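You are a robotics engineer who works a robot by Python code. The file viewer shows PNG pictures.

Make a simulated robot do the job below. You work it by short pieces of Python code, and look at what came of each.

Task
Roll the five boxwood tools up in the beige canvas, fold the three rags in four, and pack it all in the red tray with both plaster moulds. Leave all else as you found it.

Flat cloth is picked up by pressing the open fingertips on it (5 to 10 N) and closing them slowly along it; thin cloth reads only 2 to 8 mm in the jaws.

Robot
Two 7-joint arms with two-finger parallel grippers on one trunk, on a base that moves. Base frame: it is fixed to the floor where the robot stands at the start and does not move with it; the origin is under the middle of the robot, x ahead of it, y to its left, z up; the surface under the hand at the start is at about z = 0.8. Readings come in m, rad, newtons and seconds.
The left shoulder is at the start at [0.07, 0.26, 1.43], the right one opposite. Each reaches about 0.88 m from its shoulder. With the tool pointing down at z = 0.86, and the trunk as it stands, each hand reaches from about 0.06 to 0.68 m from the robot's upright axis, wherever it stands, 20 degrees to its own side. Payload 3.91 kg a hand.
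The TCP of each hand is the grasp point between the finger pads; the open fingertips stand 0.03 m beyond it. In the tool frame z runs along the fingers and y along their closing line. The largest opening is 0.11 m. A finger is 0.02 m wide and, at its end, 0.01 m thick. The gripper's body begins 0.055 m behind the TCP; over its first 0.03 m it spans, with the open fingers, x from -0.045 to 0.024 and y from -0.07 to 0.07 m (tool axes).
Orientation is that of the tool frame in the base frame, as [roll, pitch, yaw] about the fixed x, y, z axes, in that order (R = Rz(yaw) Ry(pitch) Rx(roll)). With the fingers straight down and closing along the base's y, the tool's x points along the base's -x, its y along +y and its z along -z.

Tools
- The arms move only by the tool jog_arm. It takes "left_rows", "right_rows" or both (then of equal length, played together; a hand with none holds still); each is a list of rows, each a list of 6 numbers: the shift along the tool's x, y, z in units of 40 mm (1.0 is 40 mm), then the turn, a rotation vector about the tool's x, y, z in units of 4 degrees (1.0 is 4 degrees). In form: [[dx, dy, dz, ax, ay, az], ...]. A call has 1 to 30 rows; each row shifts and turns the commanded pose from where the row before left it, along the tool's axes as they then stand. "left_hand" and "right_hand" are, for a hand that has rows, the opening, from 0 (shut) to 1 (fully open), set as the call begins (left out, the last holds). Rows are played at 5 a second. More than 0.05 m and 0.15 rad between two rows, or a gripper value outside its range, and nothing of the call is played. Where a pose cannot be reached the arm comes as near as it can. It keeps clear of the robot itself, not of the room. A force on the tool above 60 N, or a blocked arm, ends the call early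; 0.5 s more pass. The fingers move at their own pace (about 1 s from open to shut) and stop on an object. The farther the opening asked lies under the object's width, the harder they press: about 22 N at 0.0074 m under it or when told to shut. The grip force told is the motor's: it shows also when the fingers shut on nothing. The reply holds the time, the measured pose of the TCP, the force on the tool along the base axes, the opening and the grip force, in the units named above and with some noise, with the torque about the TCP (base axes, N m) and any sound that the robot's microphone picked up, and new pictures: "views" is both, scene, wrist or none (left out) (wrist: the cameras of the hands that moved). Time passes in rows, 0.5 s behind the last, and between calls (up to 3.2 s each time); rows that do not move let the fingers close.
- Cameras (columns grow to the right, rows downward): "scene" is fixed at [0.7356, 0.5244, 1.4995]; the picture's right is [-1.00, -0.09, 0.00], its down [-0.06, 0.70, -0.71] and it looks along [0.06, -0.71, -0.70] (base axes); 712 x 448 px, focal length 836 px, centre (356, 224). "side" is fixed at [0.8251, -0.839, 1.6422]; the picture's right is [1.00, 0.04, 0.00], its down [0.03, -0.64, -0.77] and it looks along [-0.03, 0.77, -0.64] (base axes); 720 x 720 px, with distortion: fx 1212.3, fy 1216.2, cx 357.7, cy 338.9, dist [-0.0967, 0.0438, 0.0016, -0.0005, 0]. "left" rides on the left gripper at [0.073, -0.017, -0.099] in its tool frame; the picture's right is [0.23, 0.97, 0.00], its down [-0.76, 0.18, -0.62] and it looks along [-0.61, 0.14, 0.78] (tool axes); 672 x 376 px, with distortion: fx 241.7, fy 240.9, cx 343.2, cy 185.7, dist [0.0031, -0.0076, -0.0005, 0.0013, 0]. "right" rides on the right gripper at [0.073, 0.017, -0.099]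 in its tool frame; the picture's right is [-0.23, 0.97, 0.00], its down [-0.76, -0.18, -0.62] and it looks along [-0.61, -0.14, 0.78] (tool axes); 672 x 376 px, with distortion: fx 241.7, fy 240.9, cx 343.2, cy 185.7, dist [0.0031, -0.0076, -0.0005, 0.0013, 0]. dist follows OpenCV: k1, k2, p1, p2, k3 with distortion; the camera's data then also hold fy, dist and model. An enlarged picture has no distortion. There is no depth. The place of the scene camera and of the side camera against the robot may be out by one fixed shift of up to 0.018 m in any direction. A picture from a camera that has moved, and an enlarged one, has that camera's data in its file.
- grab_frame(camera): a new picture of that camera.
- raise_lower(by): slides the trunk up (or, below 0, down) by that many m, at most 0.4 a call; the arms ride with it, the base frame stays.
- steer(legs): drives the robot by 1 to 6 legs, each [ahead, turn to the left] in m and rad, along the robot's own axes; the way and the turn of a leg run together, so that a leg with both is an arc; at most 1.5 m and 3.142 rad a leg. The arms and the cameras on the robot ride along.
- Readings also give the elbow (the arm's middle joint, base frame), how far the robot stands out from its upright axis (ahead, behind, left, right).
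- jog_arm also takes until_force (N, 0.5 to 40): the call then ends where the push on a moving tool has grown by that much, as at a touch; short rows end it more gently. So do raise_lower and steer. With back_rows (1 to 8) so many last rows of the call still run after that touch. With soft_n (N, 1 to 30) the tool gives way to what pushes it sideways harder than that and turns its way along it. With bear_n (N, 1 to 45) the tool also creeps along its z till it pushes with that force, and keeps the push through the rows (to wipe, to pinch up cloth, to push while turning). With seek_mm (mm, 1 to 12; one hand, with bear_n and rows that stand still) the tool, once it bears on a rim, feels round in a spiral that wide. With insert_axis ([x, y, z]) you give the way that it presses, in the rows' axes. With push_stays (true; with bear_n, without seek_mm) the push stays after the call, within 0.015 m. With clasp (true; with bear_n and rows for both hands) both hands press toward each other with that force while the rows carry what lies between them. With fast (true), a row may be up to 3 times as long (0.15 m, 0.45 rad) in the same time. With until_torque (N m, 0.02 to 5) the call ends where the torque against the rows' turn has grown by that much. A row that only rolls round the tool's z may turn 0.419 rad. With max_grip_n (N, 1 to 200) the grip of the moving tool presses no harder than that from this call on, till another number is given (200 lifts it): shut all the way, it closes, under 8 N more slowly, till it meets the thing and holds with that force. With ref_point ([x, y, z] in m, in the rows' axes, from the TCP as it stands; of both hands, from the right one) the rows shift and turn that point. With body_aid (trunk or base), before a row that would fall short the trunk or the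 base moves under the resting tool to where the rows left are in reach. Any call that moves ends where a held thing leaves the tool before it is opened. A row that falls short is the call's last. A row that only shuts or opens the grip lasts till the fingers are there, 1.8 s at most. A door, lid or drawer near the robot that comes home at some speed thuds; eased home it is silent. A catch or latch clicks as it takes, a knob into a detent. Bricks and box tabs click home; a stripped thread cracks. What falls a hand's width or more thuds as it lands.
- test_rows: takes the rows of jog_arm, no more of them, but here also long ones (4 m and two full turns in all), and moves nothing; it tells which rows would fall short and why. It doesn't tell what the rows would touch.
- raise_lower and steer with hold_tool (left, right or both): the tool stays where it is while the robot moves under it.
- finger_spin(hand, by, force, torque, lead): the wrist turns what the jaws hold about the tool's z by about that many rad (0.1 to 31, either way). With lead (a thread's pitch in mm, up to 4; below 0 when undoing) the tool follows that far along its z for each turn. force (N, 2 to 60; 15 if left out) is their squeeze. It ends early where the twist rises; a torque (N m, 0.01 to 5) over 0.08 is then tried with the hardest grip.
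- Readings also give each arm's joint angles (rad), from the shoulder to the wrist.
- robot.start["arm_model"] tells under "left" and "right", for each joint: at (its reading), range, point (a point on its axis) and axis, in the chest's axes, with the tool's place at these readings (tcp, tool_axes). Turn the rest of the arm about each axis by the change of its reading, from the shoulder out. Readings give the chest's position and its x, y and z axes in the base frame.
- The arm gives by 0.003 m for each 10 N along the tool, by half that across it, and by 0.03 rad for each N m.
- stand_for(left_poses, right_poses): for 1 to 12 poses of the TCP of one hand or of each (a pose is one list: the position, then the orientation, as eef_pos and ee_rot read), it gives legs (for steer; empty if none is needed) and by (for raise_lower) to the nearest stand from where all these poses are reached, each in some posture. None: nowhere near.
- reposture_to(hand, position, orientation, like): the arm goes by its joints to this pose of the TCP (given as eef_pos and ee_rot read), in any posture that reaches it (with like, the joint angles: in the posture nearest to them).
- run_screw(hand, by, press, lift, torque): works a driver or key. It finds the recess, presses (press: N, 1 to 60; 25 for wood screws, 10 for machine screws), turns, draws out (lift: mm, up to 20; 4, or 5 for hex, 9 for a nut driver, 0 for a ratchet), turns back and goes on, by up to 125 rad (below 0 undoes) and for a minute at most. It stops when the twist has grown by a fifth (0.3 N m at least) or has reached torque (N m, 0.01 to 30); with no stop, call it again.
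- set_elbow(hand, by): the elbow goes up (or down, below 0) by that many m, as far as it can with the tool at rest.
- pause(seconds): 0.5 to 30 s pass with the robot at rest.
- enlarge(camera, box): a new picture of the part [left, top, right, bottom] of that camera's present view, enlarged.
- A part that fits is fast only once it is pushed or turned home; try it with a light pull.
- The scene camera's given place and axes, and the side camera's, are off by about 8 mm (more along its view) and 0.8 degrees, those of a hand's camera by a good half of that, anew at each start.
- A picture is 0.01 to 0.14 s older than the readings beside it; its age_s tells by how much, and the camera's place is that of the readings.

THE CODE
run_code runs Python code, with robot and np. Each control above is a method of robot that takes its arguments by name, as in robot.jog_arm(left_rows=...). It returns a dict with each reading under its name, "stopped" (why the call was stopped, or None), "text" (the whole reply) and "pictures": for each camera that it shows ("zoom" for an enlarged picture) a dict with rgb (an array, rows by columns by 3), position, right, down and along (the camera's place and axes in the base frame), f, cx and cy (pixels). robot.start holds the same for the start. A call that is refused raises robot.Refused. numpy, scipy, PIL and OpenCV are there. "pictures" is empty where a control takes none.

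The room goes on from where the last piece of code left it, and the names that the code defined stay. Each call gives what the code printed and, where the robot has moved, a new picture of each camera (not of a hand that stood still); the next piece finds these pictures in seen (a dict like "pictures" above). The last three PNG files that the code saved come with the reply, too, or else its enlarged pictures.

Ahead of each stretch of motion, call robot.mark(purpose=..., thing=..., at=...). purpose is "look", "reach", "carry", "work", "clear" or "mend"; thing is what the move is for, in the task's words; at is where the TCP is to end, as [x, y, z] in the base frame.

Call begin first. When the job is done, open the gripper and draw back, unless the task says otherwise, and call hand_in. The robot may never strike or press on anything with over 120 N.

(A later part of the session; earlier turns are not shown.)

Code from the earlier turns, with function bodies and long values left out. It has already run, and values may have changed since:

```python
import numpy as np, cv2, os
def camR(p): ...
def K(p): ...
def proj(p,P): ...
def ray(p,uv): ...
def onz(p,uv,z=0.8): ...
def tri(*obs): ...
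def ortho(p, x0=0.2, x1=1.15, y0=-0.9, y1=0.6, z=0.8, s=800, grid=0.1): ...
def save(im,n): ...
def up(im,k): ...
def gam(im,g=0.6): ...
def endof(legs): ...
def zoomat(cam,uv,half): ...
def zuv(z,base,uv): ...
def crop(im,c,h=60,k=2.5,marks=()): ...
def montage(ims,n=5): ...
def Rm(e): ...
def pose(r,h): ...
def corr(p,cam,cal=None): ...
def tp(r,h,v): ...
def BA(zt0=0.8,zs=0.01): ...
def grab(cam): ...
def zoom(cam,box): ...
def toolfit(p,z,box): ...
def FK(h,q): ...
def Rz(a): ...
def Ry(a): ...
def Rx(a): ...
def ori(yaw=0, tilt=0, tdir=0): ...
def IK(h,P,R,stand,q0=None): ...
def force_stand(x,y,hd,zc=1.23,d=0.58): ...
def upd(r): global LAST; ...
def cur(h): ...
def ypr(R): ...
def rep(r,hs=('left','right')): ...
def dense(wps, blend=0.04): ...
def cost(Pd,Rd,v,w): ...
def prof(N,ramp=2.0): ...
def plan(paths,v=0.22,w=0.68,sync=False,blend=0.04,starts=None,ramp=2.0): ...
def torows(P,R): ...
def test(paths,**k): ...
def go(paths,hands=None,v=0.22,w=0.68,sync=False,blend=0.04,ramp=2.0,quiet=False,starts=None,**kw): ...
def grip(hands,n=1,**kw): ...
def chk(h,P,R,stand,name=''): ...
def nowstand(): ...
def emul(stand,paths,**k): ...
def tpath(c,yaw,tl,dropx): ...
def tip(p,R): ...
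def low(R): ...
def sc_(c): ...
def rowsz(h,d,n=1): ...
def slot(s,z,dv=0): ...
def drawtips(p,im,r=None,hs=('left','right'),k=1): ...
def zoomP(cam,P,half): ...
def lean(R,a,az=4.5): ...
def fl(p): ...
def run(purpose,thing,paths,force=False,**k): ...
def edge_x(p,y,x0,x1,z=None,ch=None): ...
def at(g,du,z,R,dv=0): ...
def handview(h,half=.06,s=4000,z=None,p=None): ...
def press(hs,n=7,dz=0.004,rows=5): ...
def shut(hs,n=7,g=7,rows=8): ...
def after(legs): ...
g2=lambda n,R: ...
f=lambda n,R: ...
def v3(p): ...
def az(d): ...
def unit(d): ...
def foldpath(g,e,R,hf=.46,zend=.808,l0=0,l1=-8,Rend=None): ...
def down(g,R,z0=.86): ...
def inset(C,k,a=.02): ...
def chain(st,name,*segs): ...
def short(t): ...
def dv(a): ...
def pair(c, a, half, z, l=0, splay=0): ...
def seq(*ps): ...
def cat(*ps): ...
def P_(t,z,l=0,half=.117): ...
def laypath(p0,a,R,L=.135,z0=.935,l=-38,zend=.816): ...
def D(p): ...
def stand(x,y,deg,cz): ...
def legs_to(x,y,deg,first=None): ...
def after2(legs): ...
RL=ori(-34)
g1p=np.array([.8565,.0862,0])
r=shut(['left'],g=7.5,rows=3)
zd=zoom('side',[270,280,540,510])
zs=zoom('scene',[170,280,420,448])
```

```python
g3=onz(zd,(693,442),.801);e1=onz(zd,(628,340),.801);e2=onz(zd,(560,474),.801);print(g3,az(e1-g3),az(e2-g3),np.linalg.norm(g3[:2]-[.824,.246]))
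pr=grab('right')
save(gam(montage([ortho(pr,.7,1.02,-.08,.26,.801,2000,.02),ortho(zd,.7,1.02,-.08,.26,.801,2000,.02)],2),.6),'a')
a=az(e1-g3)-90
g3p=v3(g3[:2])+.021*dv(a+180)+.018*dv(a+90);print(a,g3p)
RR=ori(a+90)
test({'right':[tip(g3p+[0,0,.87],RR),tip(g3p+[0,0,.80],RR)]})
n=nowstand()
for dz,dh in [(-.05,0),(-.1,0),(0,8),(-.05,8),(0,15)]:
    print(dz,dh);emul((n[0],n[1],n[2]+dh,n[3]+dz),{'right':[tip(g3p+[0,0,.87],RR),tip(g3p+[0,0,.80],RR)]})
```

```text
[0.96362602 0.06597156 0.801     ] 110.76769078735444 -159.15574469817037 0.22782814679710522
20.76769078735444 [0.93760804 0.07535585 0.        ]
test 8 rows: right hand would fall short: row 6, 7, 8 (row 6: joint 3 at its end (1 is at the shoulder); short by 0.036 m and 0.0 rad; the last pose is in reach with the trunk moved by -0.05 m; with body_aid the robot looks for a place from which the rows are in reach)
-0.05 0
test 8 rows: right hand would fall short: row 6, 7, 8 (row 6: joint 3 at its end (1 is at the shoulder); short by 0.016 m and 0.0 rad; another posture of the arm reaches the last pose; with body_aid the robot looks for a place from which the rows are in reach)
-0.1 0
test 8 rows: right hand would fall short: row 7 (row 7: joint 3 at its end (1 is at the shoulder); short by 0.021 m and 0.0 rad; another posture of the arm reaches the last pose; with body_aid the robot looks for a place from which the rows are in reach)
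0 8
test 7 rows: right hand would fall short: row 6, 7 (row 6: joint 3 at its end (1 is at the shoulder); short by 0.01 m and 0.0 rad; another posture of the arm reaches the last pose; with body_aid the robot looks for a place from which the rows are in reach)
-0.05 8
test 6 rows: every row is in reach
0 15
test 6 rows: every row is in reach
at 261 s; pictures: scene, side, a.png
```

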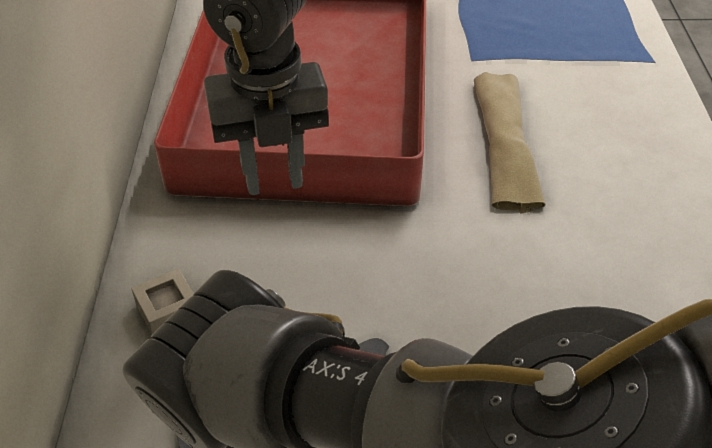

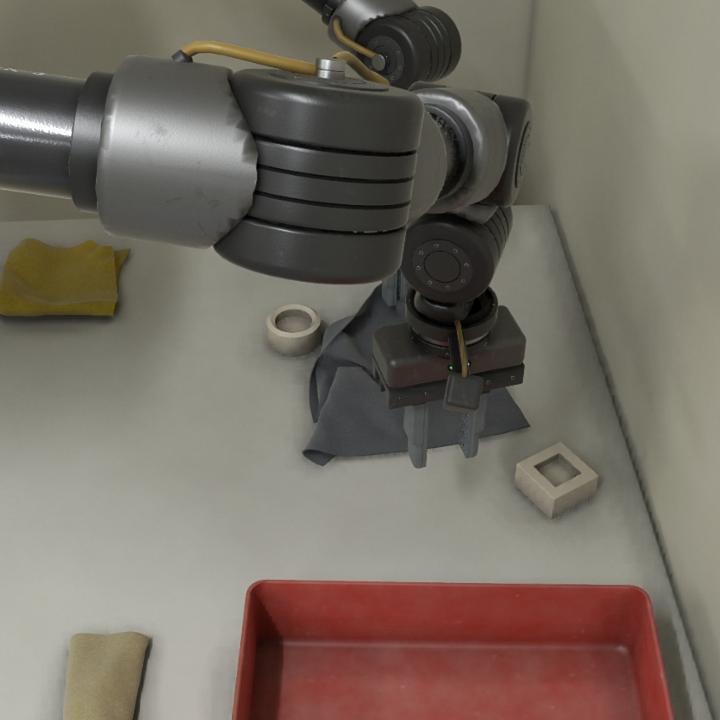

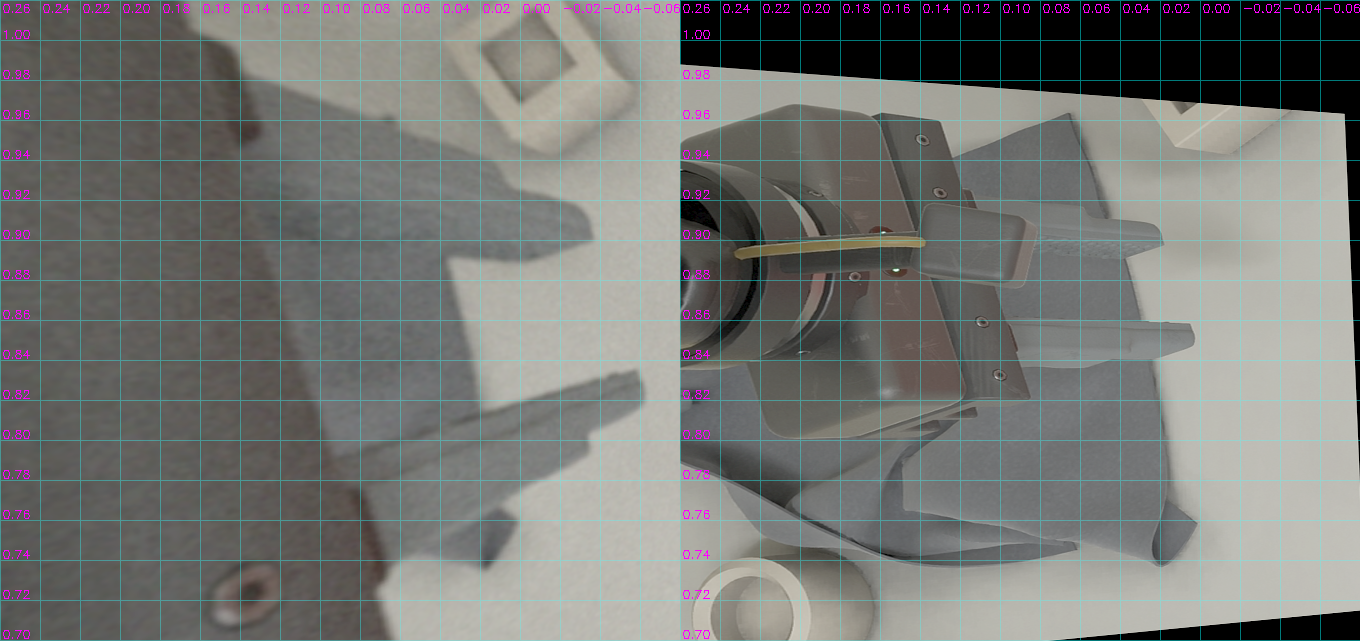

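```python
n=nowstand()
for dz,dh in [(0,13),(-.03,11),(-.03,13),(0,15)]:
    st=(n[0],n[1],n[2]+dh,n[3]+dz)
    print(dz,dh);emul(st,{'right':[tip(g3p+[0,0,.87],RR),tip(g3p+[0,0,.795],RR)]});emul(st,{'left':[tip([.83,.246,.812],ori(-68))]})
```

```text
0 13
test 6 rows: every row is in reach
test 5 rows: every row is in reach
-0.03 11
test 6 rows: every row is in reach
test 5 rows: every row is in reach
-0.03 13
test 6 rows: every row is in reach
test 5 rows: every row is in reach
0 15
test 6 rows: every row is in reach
test 6 rows: every row is in reach
at 261 s; pictures: scene, side
```

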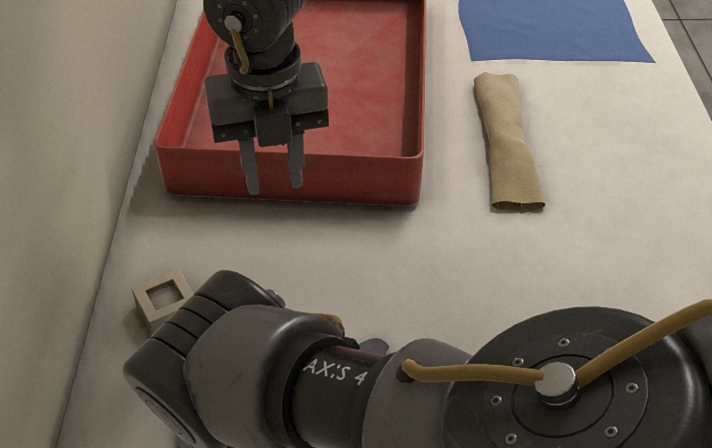

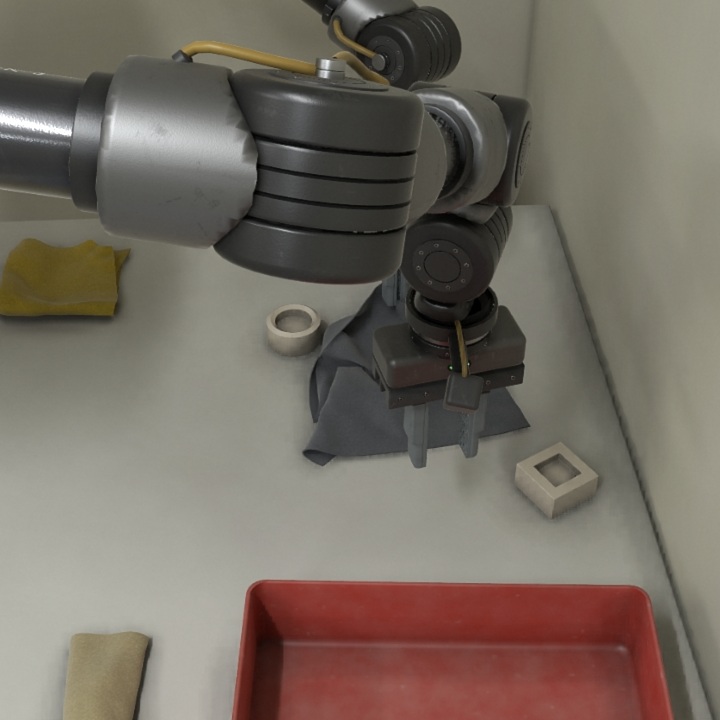

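```python
robot.mark(purpose='reach',thing='grey rag',at=fl(g3p+[0,0,.84]))
r=upd(robot.steer(legs=[[0,0.235]],hold_tool='left'));rep(r)
assert not r['stopped']
run('reach','grey rag',{'right':[tip(g3p+[-.005,-.005,.87],RR),tip(g3p+[0,0,.83],RR)]},v=.16)
zd=zoom('side',[440,330,560,450])
save(gam(handview('right',.06,4500),.6),'a');save(gam(zd['rgb'],.6),'b')
```

```text
t 264.2 stopped: None base [0.2898, -0.0202, 0.41] chest z 1.3509
  left [0.8245 0.2455 0.8468] yaw,tilt -67.9 0.4 F [0.3, -0.1, 0.3] open 0.0026 grip 13.1 elb [0.6, 0.235, 1.205] q [ 1.2  -0.35 -2.29  0.28 -1.03  0.42  0.84]
  right [0.8703 0.035  0.9515] yaw,tilt 121.3 0.0 F [0.3, 0.0, 0.1] open 0.0337 grip 0.1 elb [0.833, -0.176, 1.314] q [ 1.5   0.34 -1.96  1.44 -1.15 -0.02  0.98]
test 6 rows: every row is in reach
t 265.7 stopped: None base [0.2898, -0.0202, 0.41] chest z 1.3508
  right [0.938  0.075  0.8598] yaw,tilt 111.1 0.0 F [0.3, -0.1, 0.1] open 0.0337 grip 0.0 elb [0.783, -0.072, 1.233] q [ 1.3   0.03 -2.08  0.61 -1.03  0.24  0.76]
  * right joints allow a turn about the tool's z of: [2.793, -4.189]
at 266 s; pictures: scene, right, side, a.png, b.png
```

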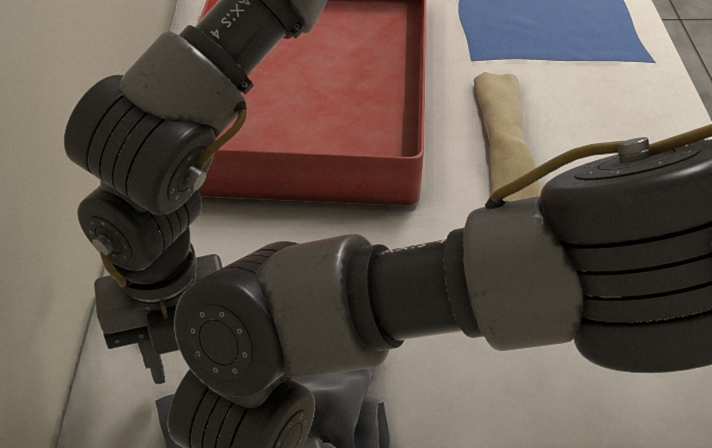

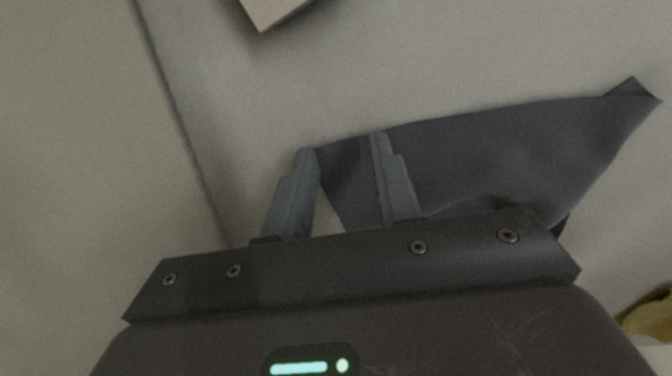

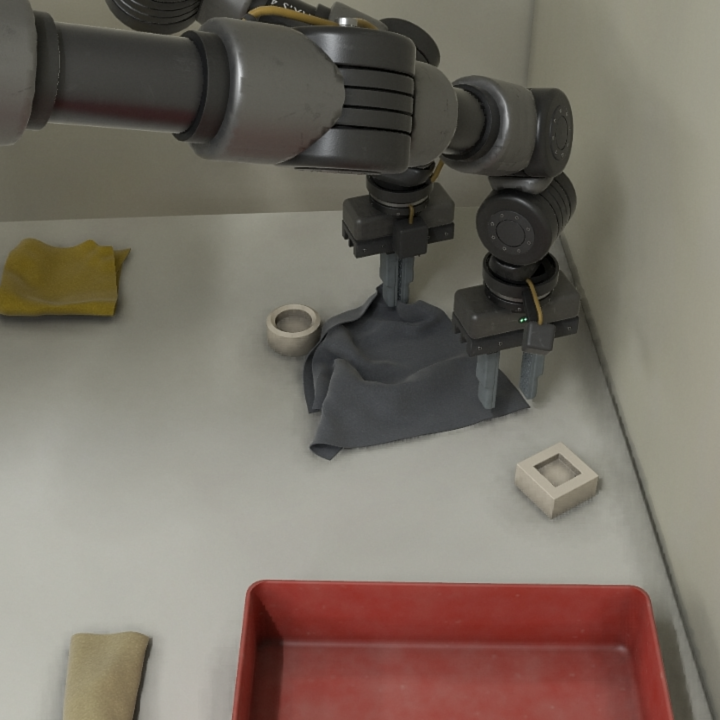

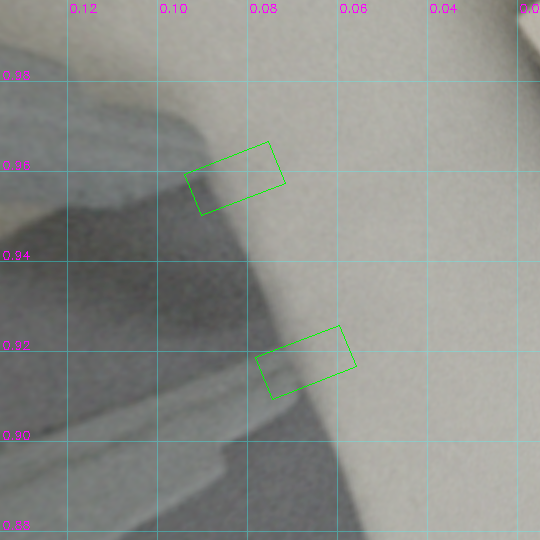

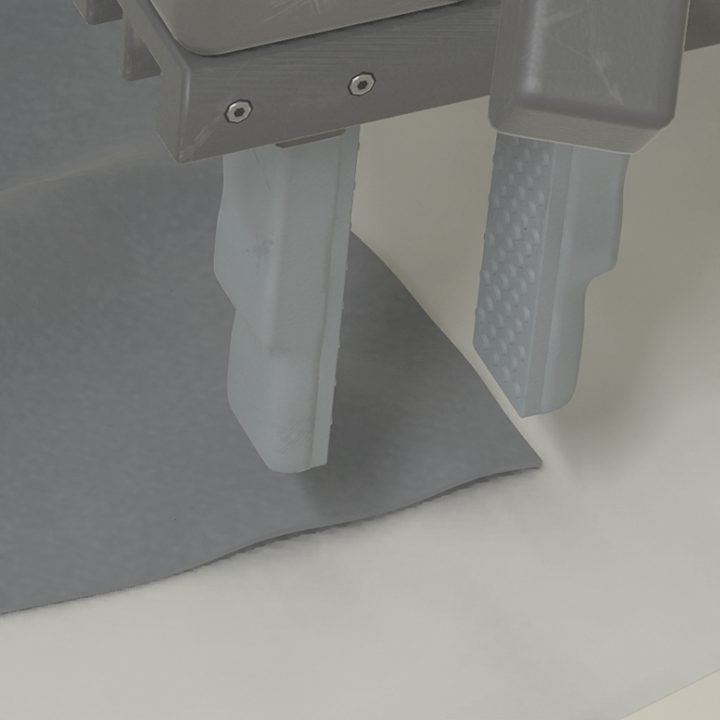

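```python
g3=onz(zd,(542,463),.801);e1=onz(zd,(355,233),.801);e2=onz(zd,(170,577),.801);print(g3,az(e1-g3),az(e2-g3),np.linalg.norm(g3[:2]-[.824,.246]))
a=az(e1-g3)-90
g3p=v3(g3[:2])+.022*dv(a+180)+.018*dv(a+90);print(a,g3p)
RR=ori(a+90)
run('reach','grey rag',{'right':[tip(g3p+[0,0,.817],RR),tip(g3p+[0,0,.807],RR)]},v=.12)
save(gam(handview('right',.06,4500),.6),'a')
```

```text
[0.96582175 0.09354804 0.801     ] 116.34995274761636 -154.4492041167882 0.2082186545754507
26.349952747616356 [0.9381182  0.09991308 0.        ]
test 3 rows: every row is in reach
t 267.0 stopped: None base [0.2898, -0.0202, 0.41] chest z 1.3508
  right [0.9377 0.1009 0.8371] yaw,tilt 116.0 0.1 F [0.3, 0.4, -0.1] open 0.0337 grip 0.0 elb [0.735, -0.021, 1.196] q [ 1.21 -0.17 -2.5   0.28 -0.85  0.63  0.83]
  * right joints allow a turn about the tool's z of: [2.094, -4.014]
at 267 s; pictures: scene, right, side, a.png
```

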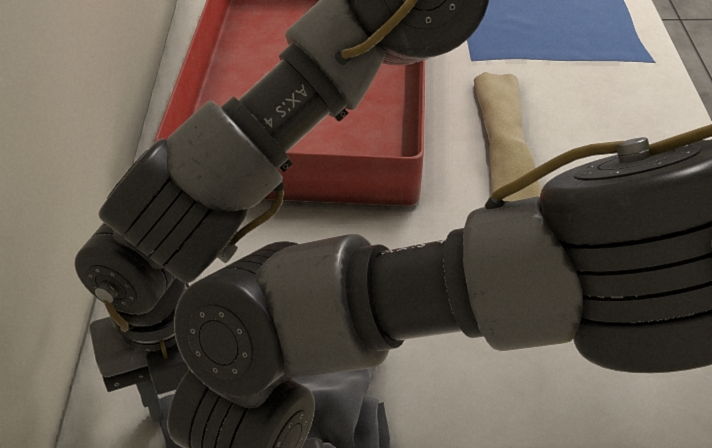

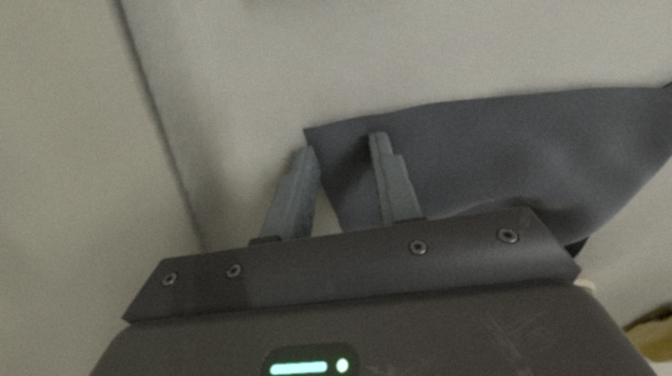

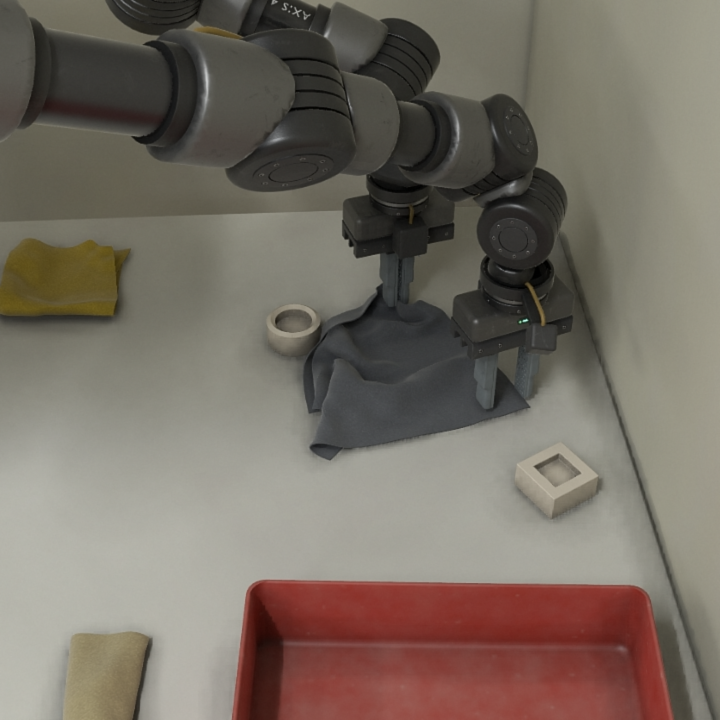

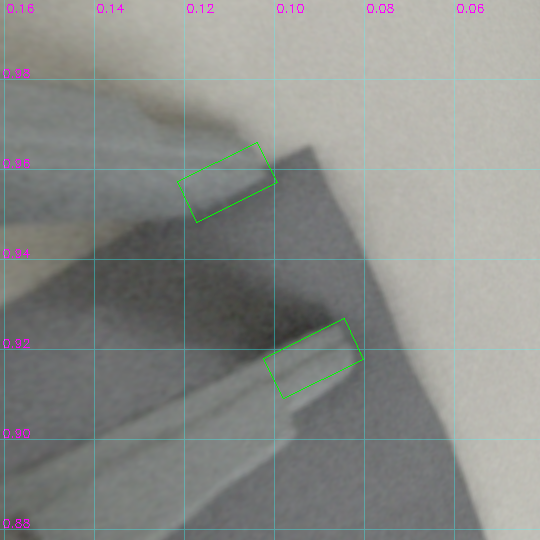

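```python
t=test({'right':[tip(g3p+[0,0,.797],RR)]})
if 'every' in t:
    robot.mark(purpose='work',thing='grey rag',at=fl(g3p+[0,0,.83]))
    press(['right'],dz=.005,rows=4); r=shut(['right'],g=7.5,rows=3)
    save(gam(zoom('side',[440,330,560,450])['rgb'],.6),'a')
```

```text
test 1 rows: every row is in reach
t 267.7 stopped: None base [0.2898, -0.0202, 0.41] chest z 1.351
  right [0.938  0.1007 0.8316] yaw,tilt 116.2 0.1 F [1.0, -0.1, 7.2] open 0.0337 grip 0.1 elb [0.732, -0.022, 1.191] q [ 1.2  -0.17 -2.58  0.28 -0.78  0.68  0.9 ]
  * right hand out of reach, approached as far as the arm can: row 2 (row 2: joint 3 at its end (1 is at the shoulder); short by 0.0 m and 0.0 rad) | right joints allow a turn about the tool's z of: [0.0, -0.175]
t 270.9 stopped: None base [0.2898, -0.0202, 0.41] chest z 1.3508
  right [0.937  0.1009 0.8319] yaw,tilt 116.2 0.4 F [-0.3, -0.8, 6.8] open 0.003 grip 7.6 elb [0.733, -0.021, 1.192] q [ 1.2  -0.17 -2.54  0.28 -0.81  0.64  0.87]
  * right joints allow a turn about the tool's z of: [2.094, -3.84]
at 271 s; pictures: scene, right, side, a.png
```

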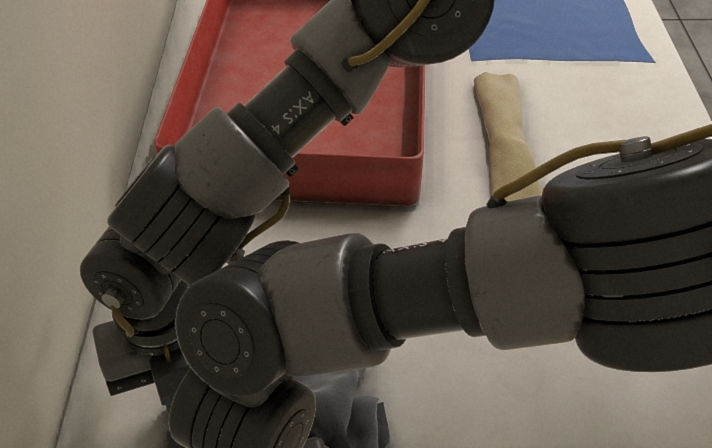

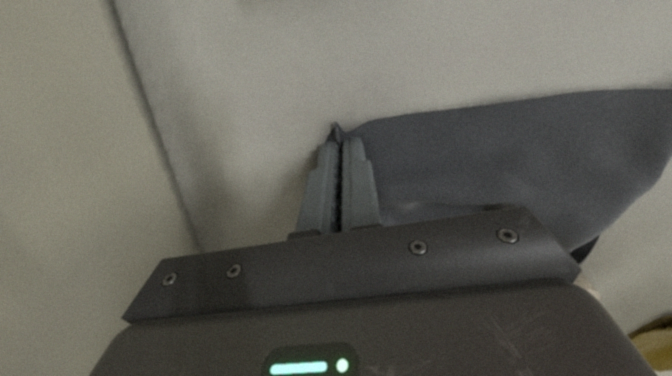

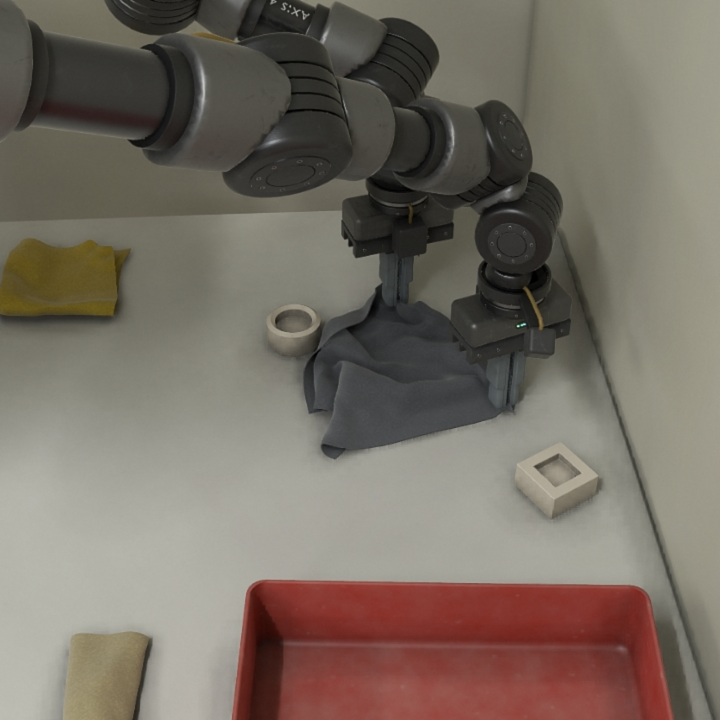

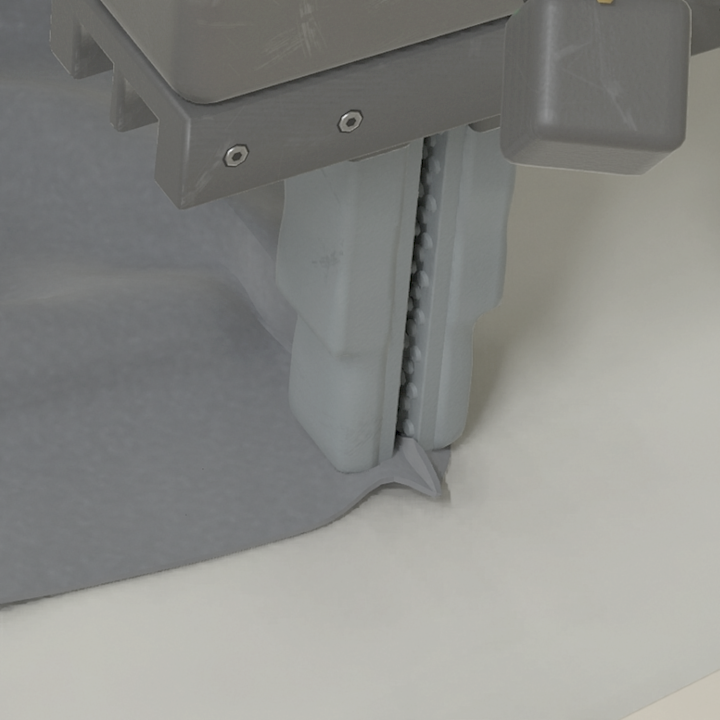

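```python
P=seq(pair([.872,.166],37,.094,.845),pair([.862,.14],31,.10,.93),pair([.85,.09],25,.106,1.045),pair([.835,.025],20,.109,1.075))
run('work','grey rag',P,sync=True,v=.18,hands={'left':0,'right':0},max_grip_n=15)
zd=zoom('side',[280,40,580,500]);save(gam(zd['rgb'],.6),'a')
```

```text
test 12 rows: every row is in reach
t 273.8 stopped: None base [0.2898, -0.0202, 0.41] chest z 1.3506
  left [0.7981 0.1258 1.1052] yaw,tilt -70.1 0.2 F [1.6, -4.0, 0.3] open 0.0026 grip 12.5 elb [0.619, 0.279, 1.431] q [ 1.83 -0.24 -1.96  1.25 -1.21  0.38  1.44]
  right [ 0.8726 -0.0775  1.1024] yaw,tilt 110.1 0.6 F [-1.1, 4.5, -0.1] open 0.0026 grip 12.2 elb [0.821, -0.299, 1.441] q [ 1.91  0.65 -2.06  1.87 -1.22  0.18  1.24]
  * left joints allow a turn about the tool's z of: [2.618, -1.571] | right joints allow a turn about the tool's z of: [1.745, -4.363]
at 275 s; pictures: scene, right, left, side, a.png
```

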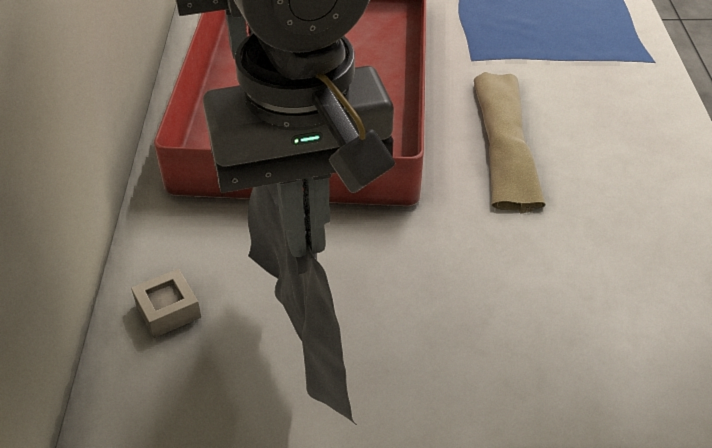

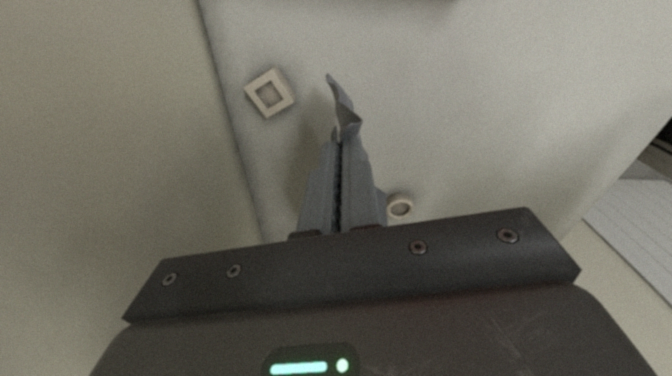

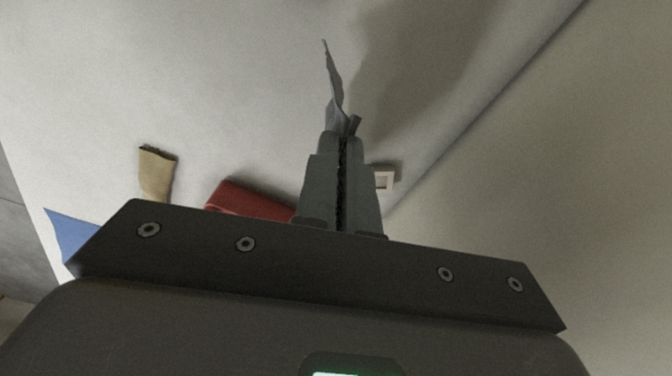

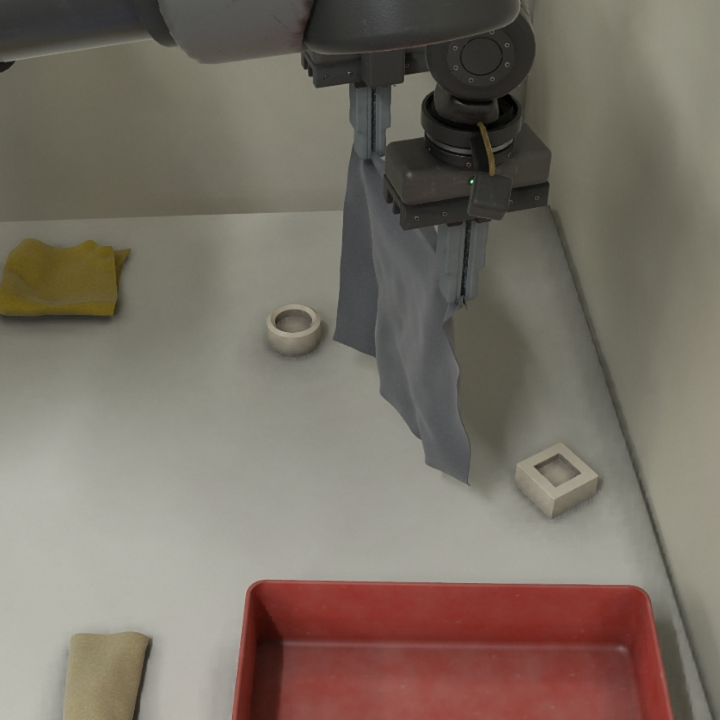

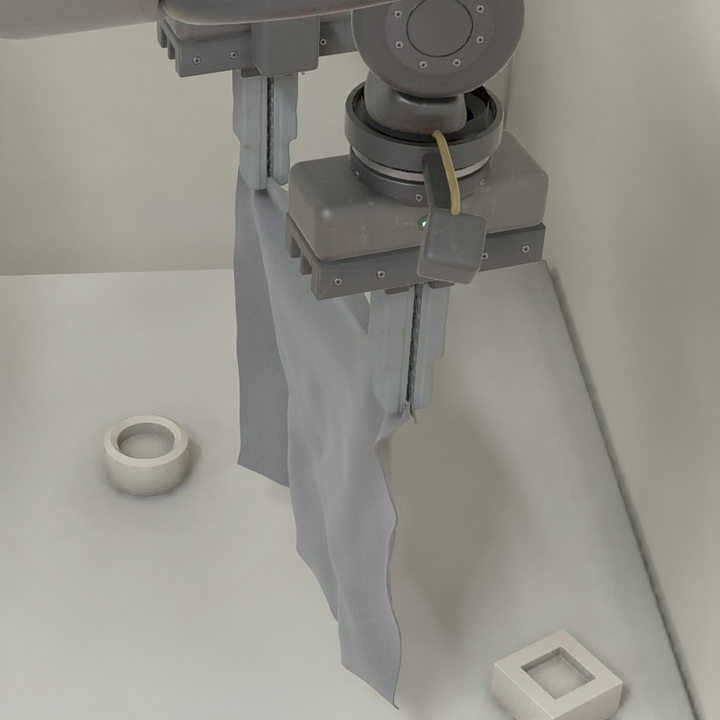

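```python
sS=sc_('scene');sD=sc_('side')
zs=zoom('scene',[220,160,400,440]);save(gam(zs['rgb'],.55),'a')
print('lower left',tri((sS,(355,423)),(zd,(238,464))))
print('lower right',tri((sS,(249,257)),(zd,(397,709))))
pl=grab('left');pr=grab('right')
print(tri((pl,(323,40)),(zd,(238,464))),tri((pr,(328,74)),(zd,(397,709))))
```

```text
lower left (array([0.7723, 0.1355, 0.8541]), array([0.0094, 0.0094]))
lower right (array([ 0.8897, -0.0663,  0.8425]), array([0.007, 0.007]))
(array([0.7728, 0.1342, 0.8554]), array([0.009, 0.009])) (array([ 0.8876, -0.0634,  0.8373]), array([0.0045, 0.0045]))
at 277 s; pictures: a.png
```

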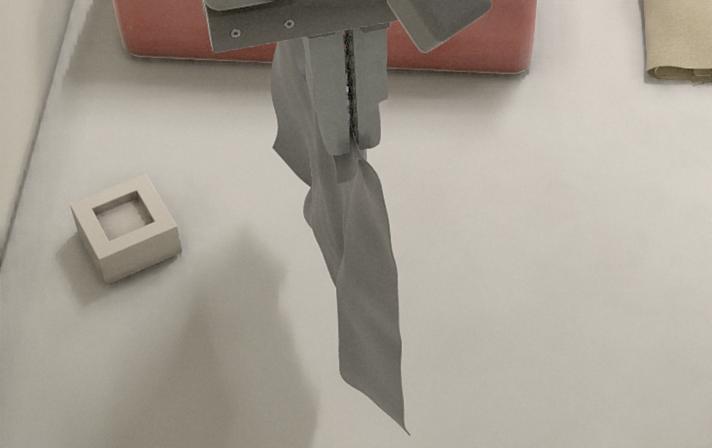

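```python
zd=zoom('side',[300,290,520,510]);zs=zoom('scene',[190,230,480,440])
save(gam(zd['rgb'],.6),'a');save(gam(zs['rgb'],.6),'b')
```

```text
at 277 s; pictures: a.png, b.png
```

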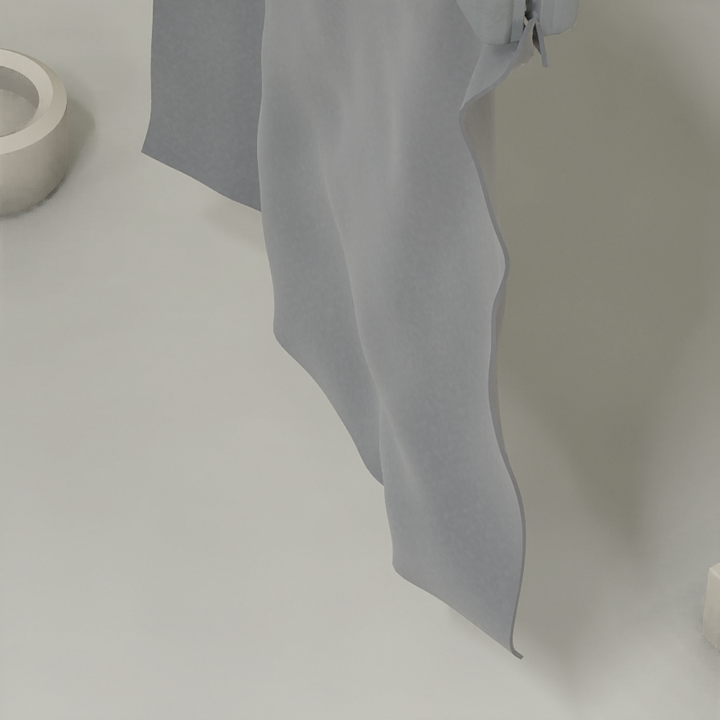

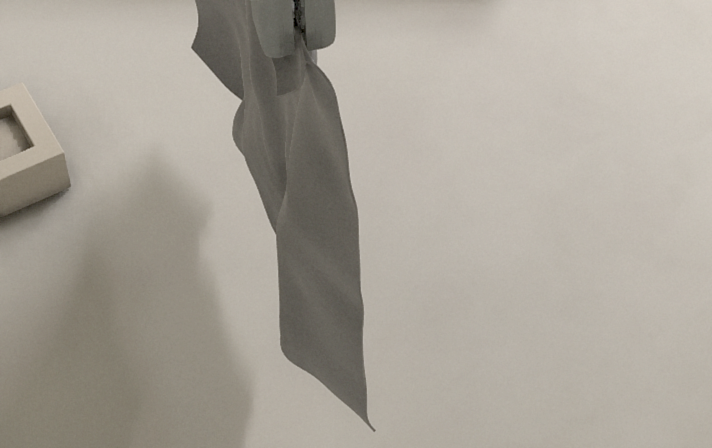

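```python
print('lower left',tri((zs,(375,431)),(zd,(142,152))))
print('lower right',tri((zs,(192,47)),(zd,(521,658))))
print('mid',tri((zs,(283,352)),(zd,(262,212))),tri((zs,(233,135)),(zd,(275,338))))
print(cur('left')[0],cur('right')[0])
```

```text
lower left (array([0.7721, 0.1419, 0.8486]), array([0.0002, 0.0002]))
lower right (array([ 0.8869, -0.0703,  0.8476]), array([0.0001, 0.0001]))
mid (array([0.8132, 0.1094, 0.853 ]), array([0.0025, 0.0025])) (array([0.833 , 0.0176, 0.887 ]), array([0.0166, 0.0166]))
[0.7981 0.1258 1.1052] [ 0.8726 -0.0775  1.1024]
at 277 s; pictures: none, as the robot has not moved
```

```python
c0=np.array([.835,.025,0]);A=20;d=dv(A)
P=seq(pair(c0+.005*d,A,.1065,1.04),pair(c0-.012*d,A,.1065,1.012),pair(c0-.075*d,A,.1065,.968),pair(c0-.14*d,A,.1065,.90))
run('work','grey rag',P,sync=True,v=.13)
zd=zoom('side',[200,280,520,600]);zs=zoom('scene',[230,170,560,448])
save(gam(zd['rgb'],.6),'a');save(gam(montage([ortho(zd,.62,.92,-.18,.2,.801,1600,.02),ortho(zs,.62,.92,-.18,.2,.801,1600,.02)],2),.6),'b')
```

```text
test 11 rows: every row is in reach
t 279.3 stopped: None base [0.2898, -0.0202, 0.41] chest z 1.3545
  left [0.6668 0.0778 0.9309] yaw,tilt -70.1 0.4 F [1.2, -2.5, 0.5] open 0.0026 grip 13.2 elb [0.624, 0.284, 1.303] q [ 1.47 -0.24 -2.05  1.59 -1.11 -0.1   1.76]
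  right [ 0.7405 -0.1234  0.9307] yaw,tilt 109.5 0.1 F [-1.1, 3.1, 0.2] open 0.0026 grip 11.6 elb [0.828, -0.308, 1.314] q [ 1.5   0.68 -2.17  2.15 -1.03 -0.39  1.45]
  * left joints allow a turn about the tool's z of: [4.887, -1.222] | right joints allow a turn about the tool's z of: [1.571, -4.363]
at 279 s; pictures: scene, right, left, side, a.png, b.png
```

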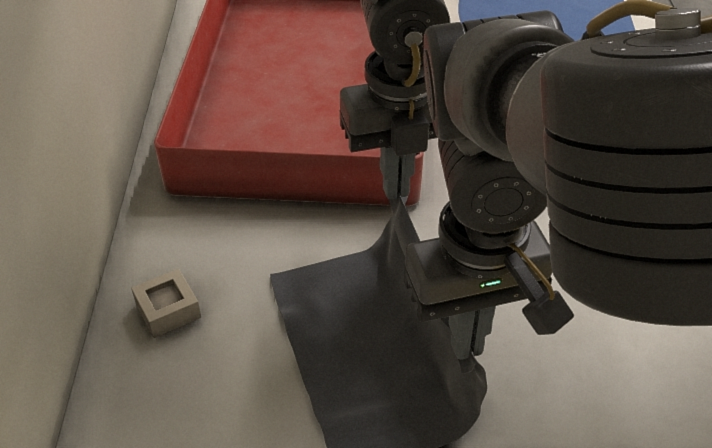

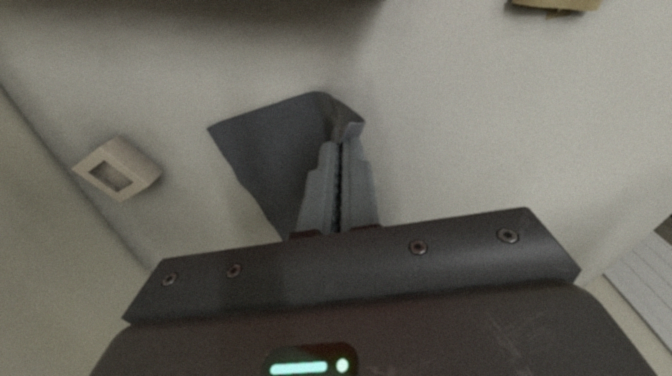

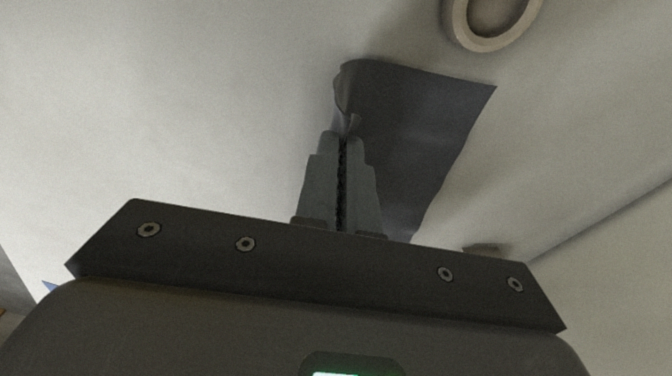

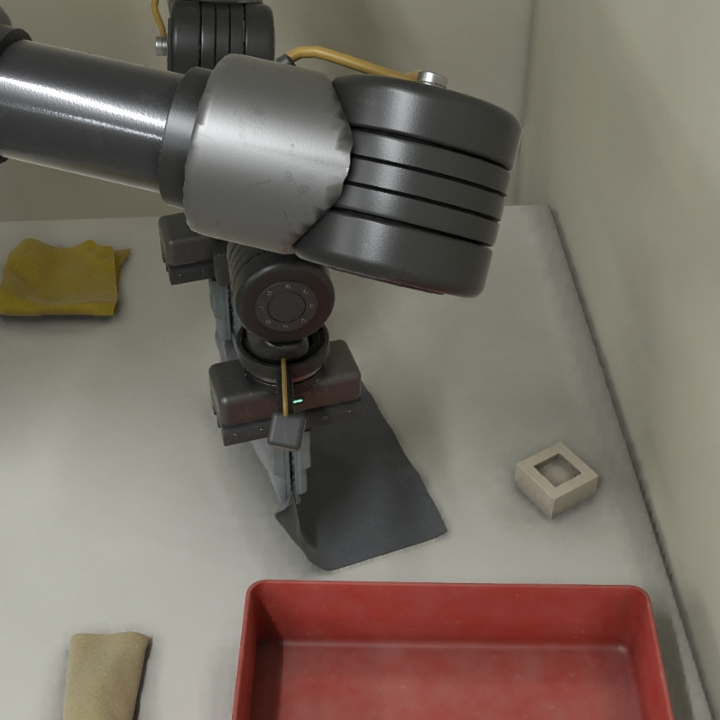

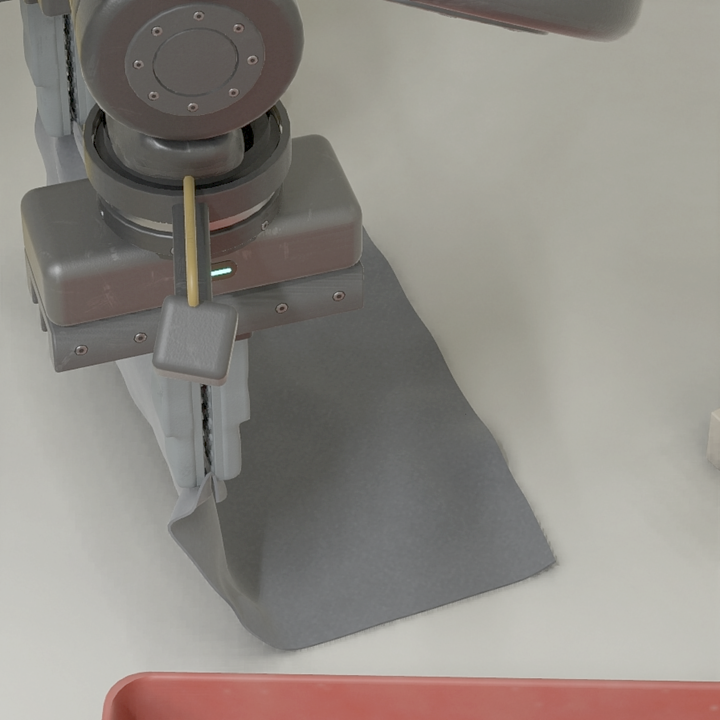

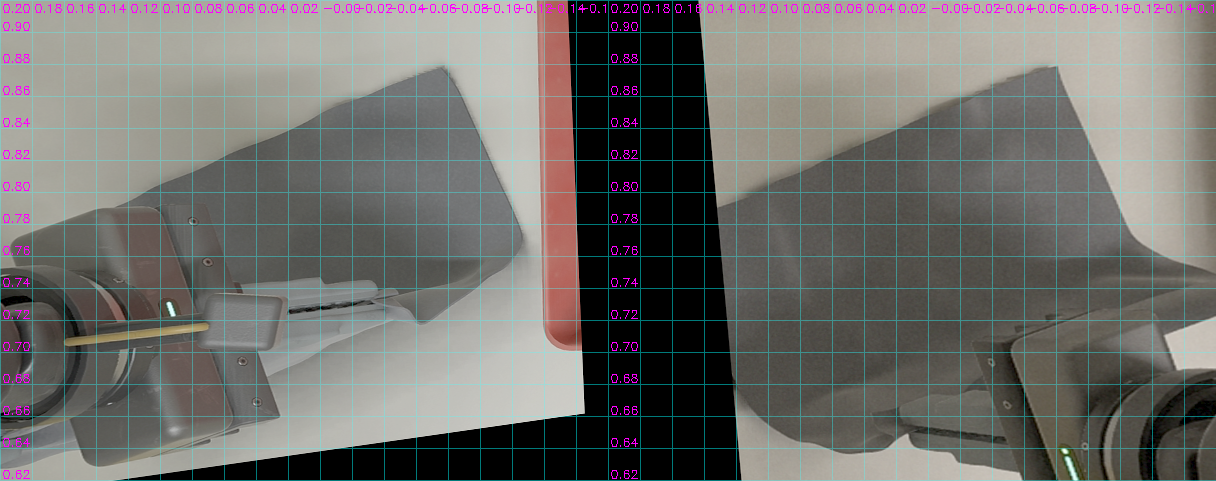

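```python
pl=grab('left');pr=grab('right')
cl=onz(pl,(497,86),.801);cr=onz(zd,(556,563),.801);print(cl,cr,onz(pr,(207,129),.801),np.linalg.norm(cl-cr),az(cl-cr))
A2=az(cl-cr)-90;d2=dv(A2);cm=v3(((cl+cr)/2)[:2])
now=v3(((cur('left')[0]+cur('right')[0])/2)[:2]);e=cm-.022*d2;print(now,e,(e-now)@d2,(e-now)@dv(A2+90))
```

```text
[0.77842705 0.1593626  0.801     ] [ 0.87826257 -0.07650801  0.801     ] [ 0.87697312 -0.07706362  0.801     ] 0.256129022321787 112.94118634724069
[ 0.70365 -0.0228   0.     ] [0.80808489 0.032852   0.        ] 0.11786703459313187 0.010542971398738199
at 279 s; pictures: none, as the robot has not moved
```

```python
P=seq(*[pair(cm+s*d2-k*dv(A2+90),a_,.106,z) for s,z,k,a_ in [(-.10,.893,.006,21),(-.062,.871,.002,22),(-.036,.838,0,A2),(-.022,.815,0,A2),(-.022,.808,0,A2)]])
run('work','grey rag',P,sync=True,v=.12,blend=.02)
zd=zoom('side',[230,300,500,570]);zs=zoom('scene',[230,190,530,448])
save(gam(zd['rgb'],.6),'a');save(gam(zs['rgb'],.6),'b')
```

```text
test 9 rows: every row is in reach
t 281.6 stopped: None base [0.2898, -0.0202, 0.41] chest z 1.3517
  left [0.7665 0.1316 0.8375] yaw,tilt -67.1 0.1 F [1.0, -1.8, 0.7] open 0.0026 grip 13.4 elb [0.608, 0.256, 1.226] q [ 1.25 -0.29 -2.14  0.89 -1.02  0.04  1.26]
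  right [ 0.8501 -0.0646  0.8365] yaw,tilt 113.1 0.3 F [-0.9, 1.9, 1.1] open 0.0026 grip 11.8 elb [0.827, -0.238, 1.258] q [ 1.35  0.49 -2.17  1.49 -0.86 -0.15  1.02]
  * left joints allow a turn about the tool's z of: [4.538, -2.793] | right joints allow a turn about the tool's z of: [2.269, -4.189]
at 282 s; pictures: scene, right, left, side, a.png, b.png
```

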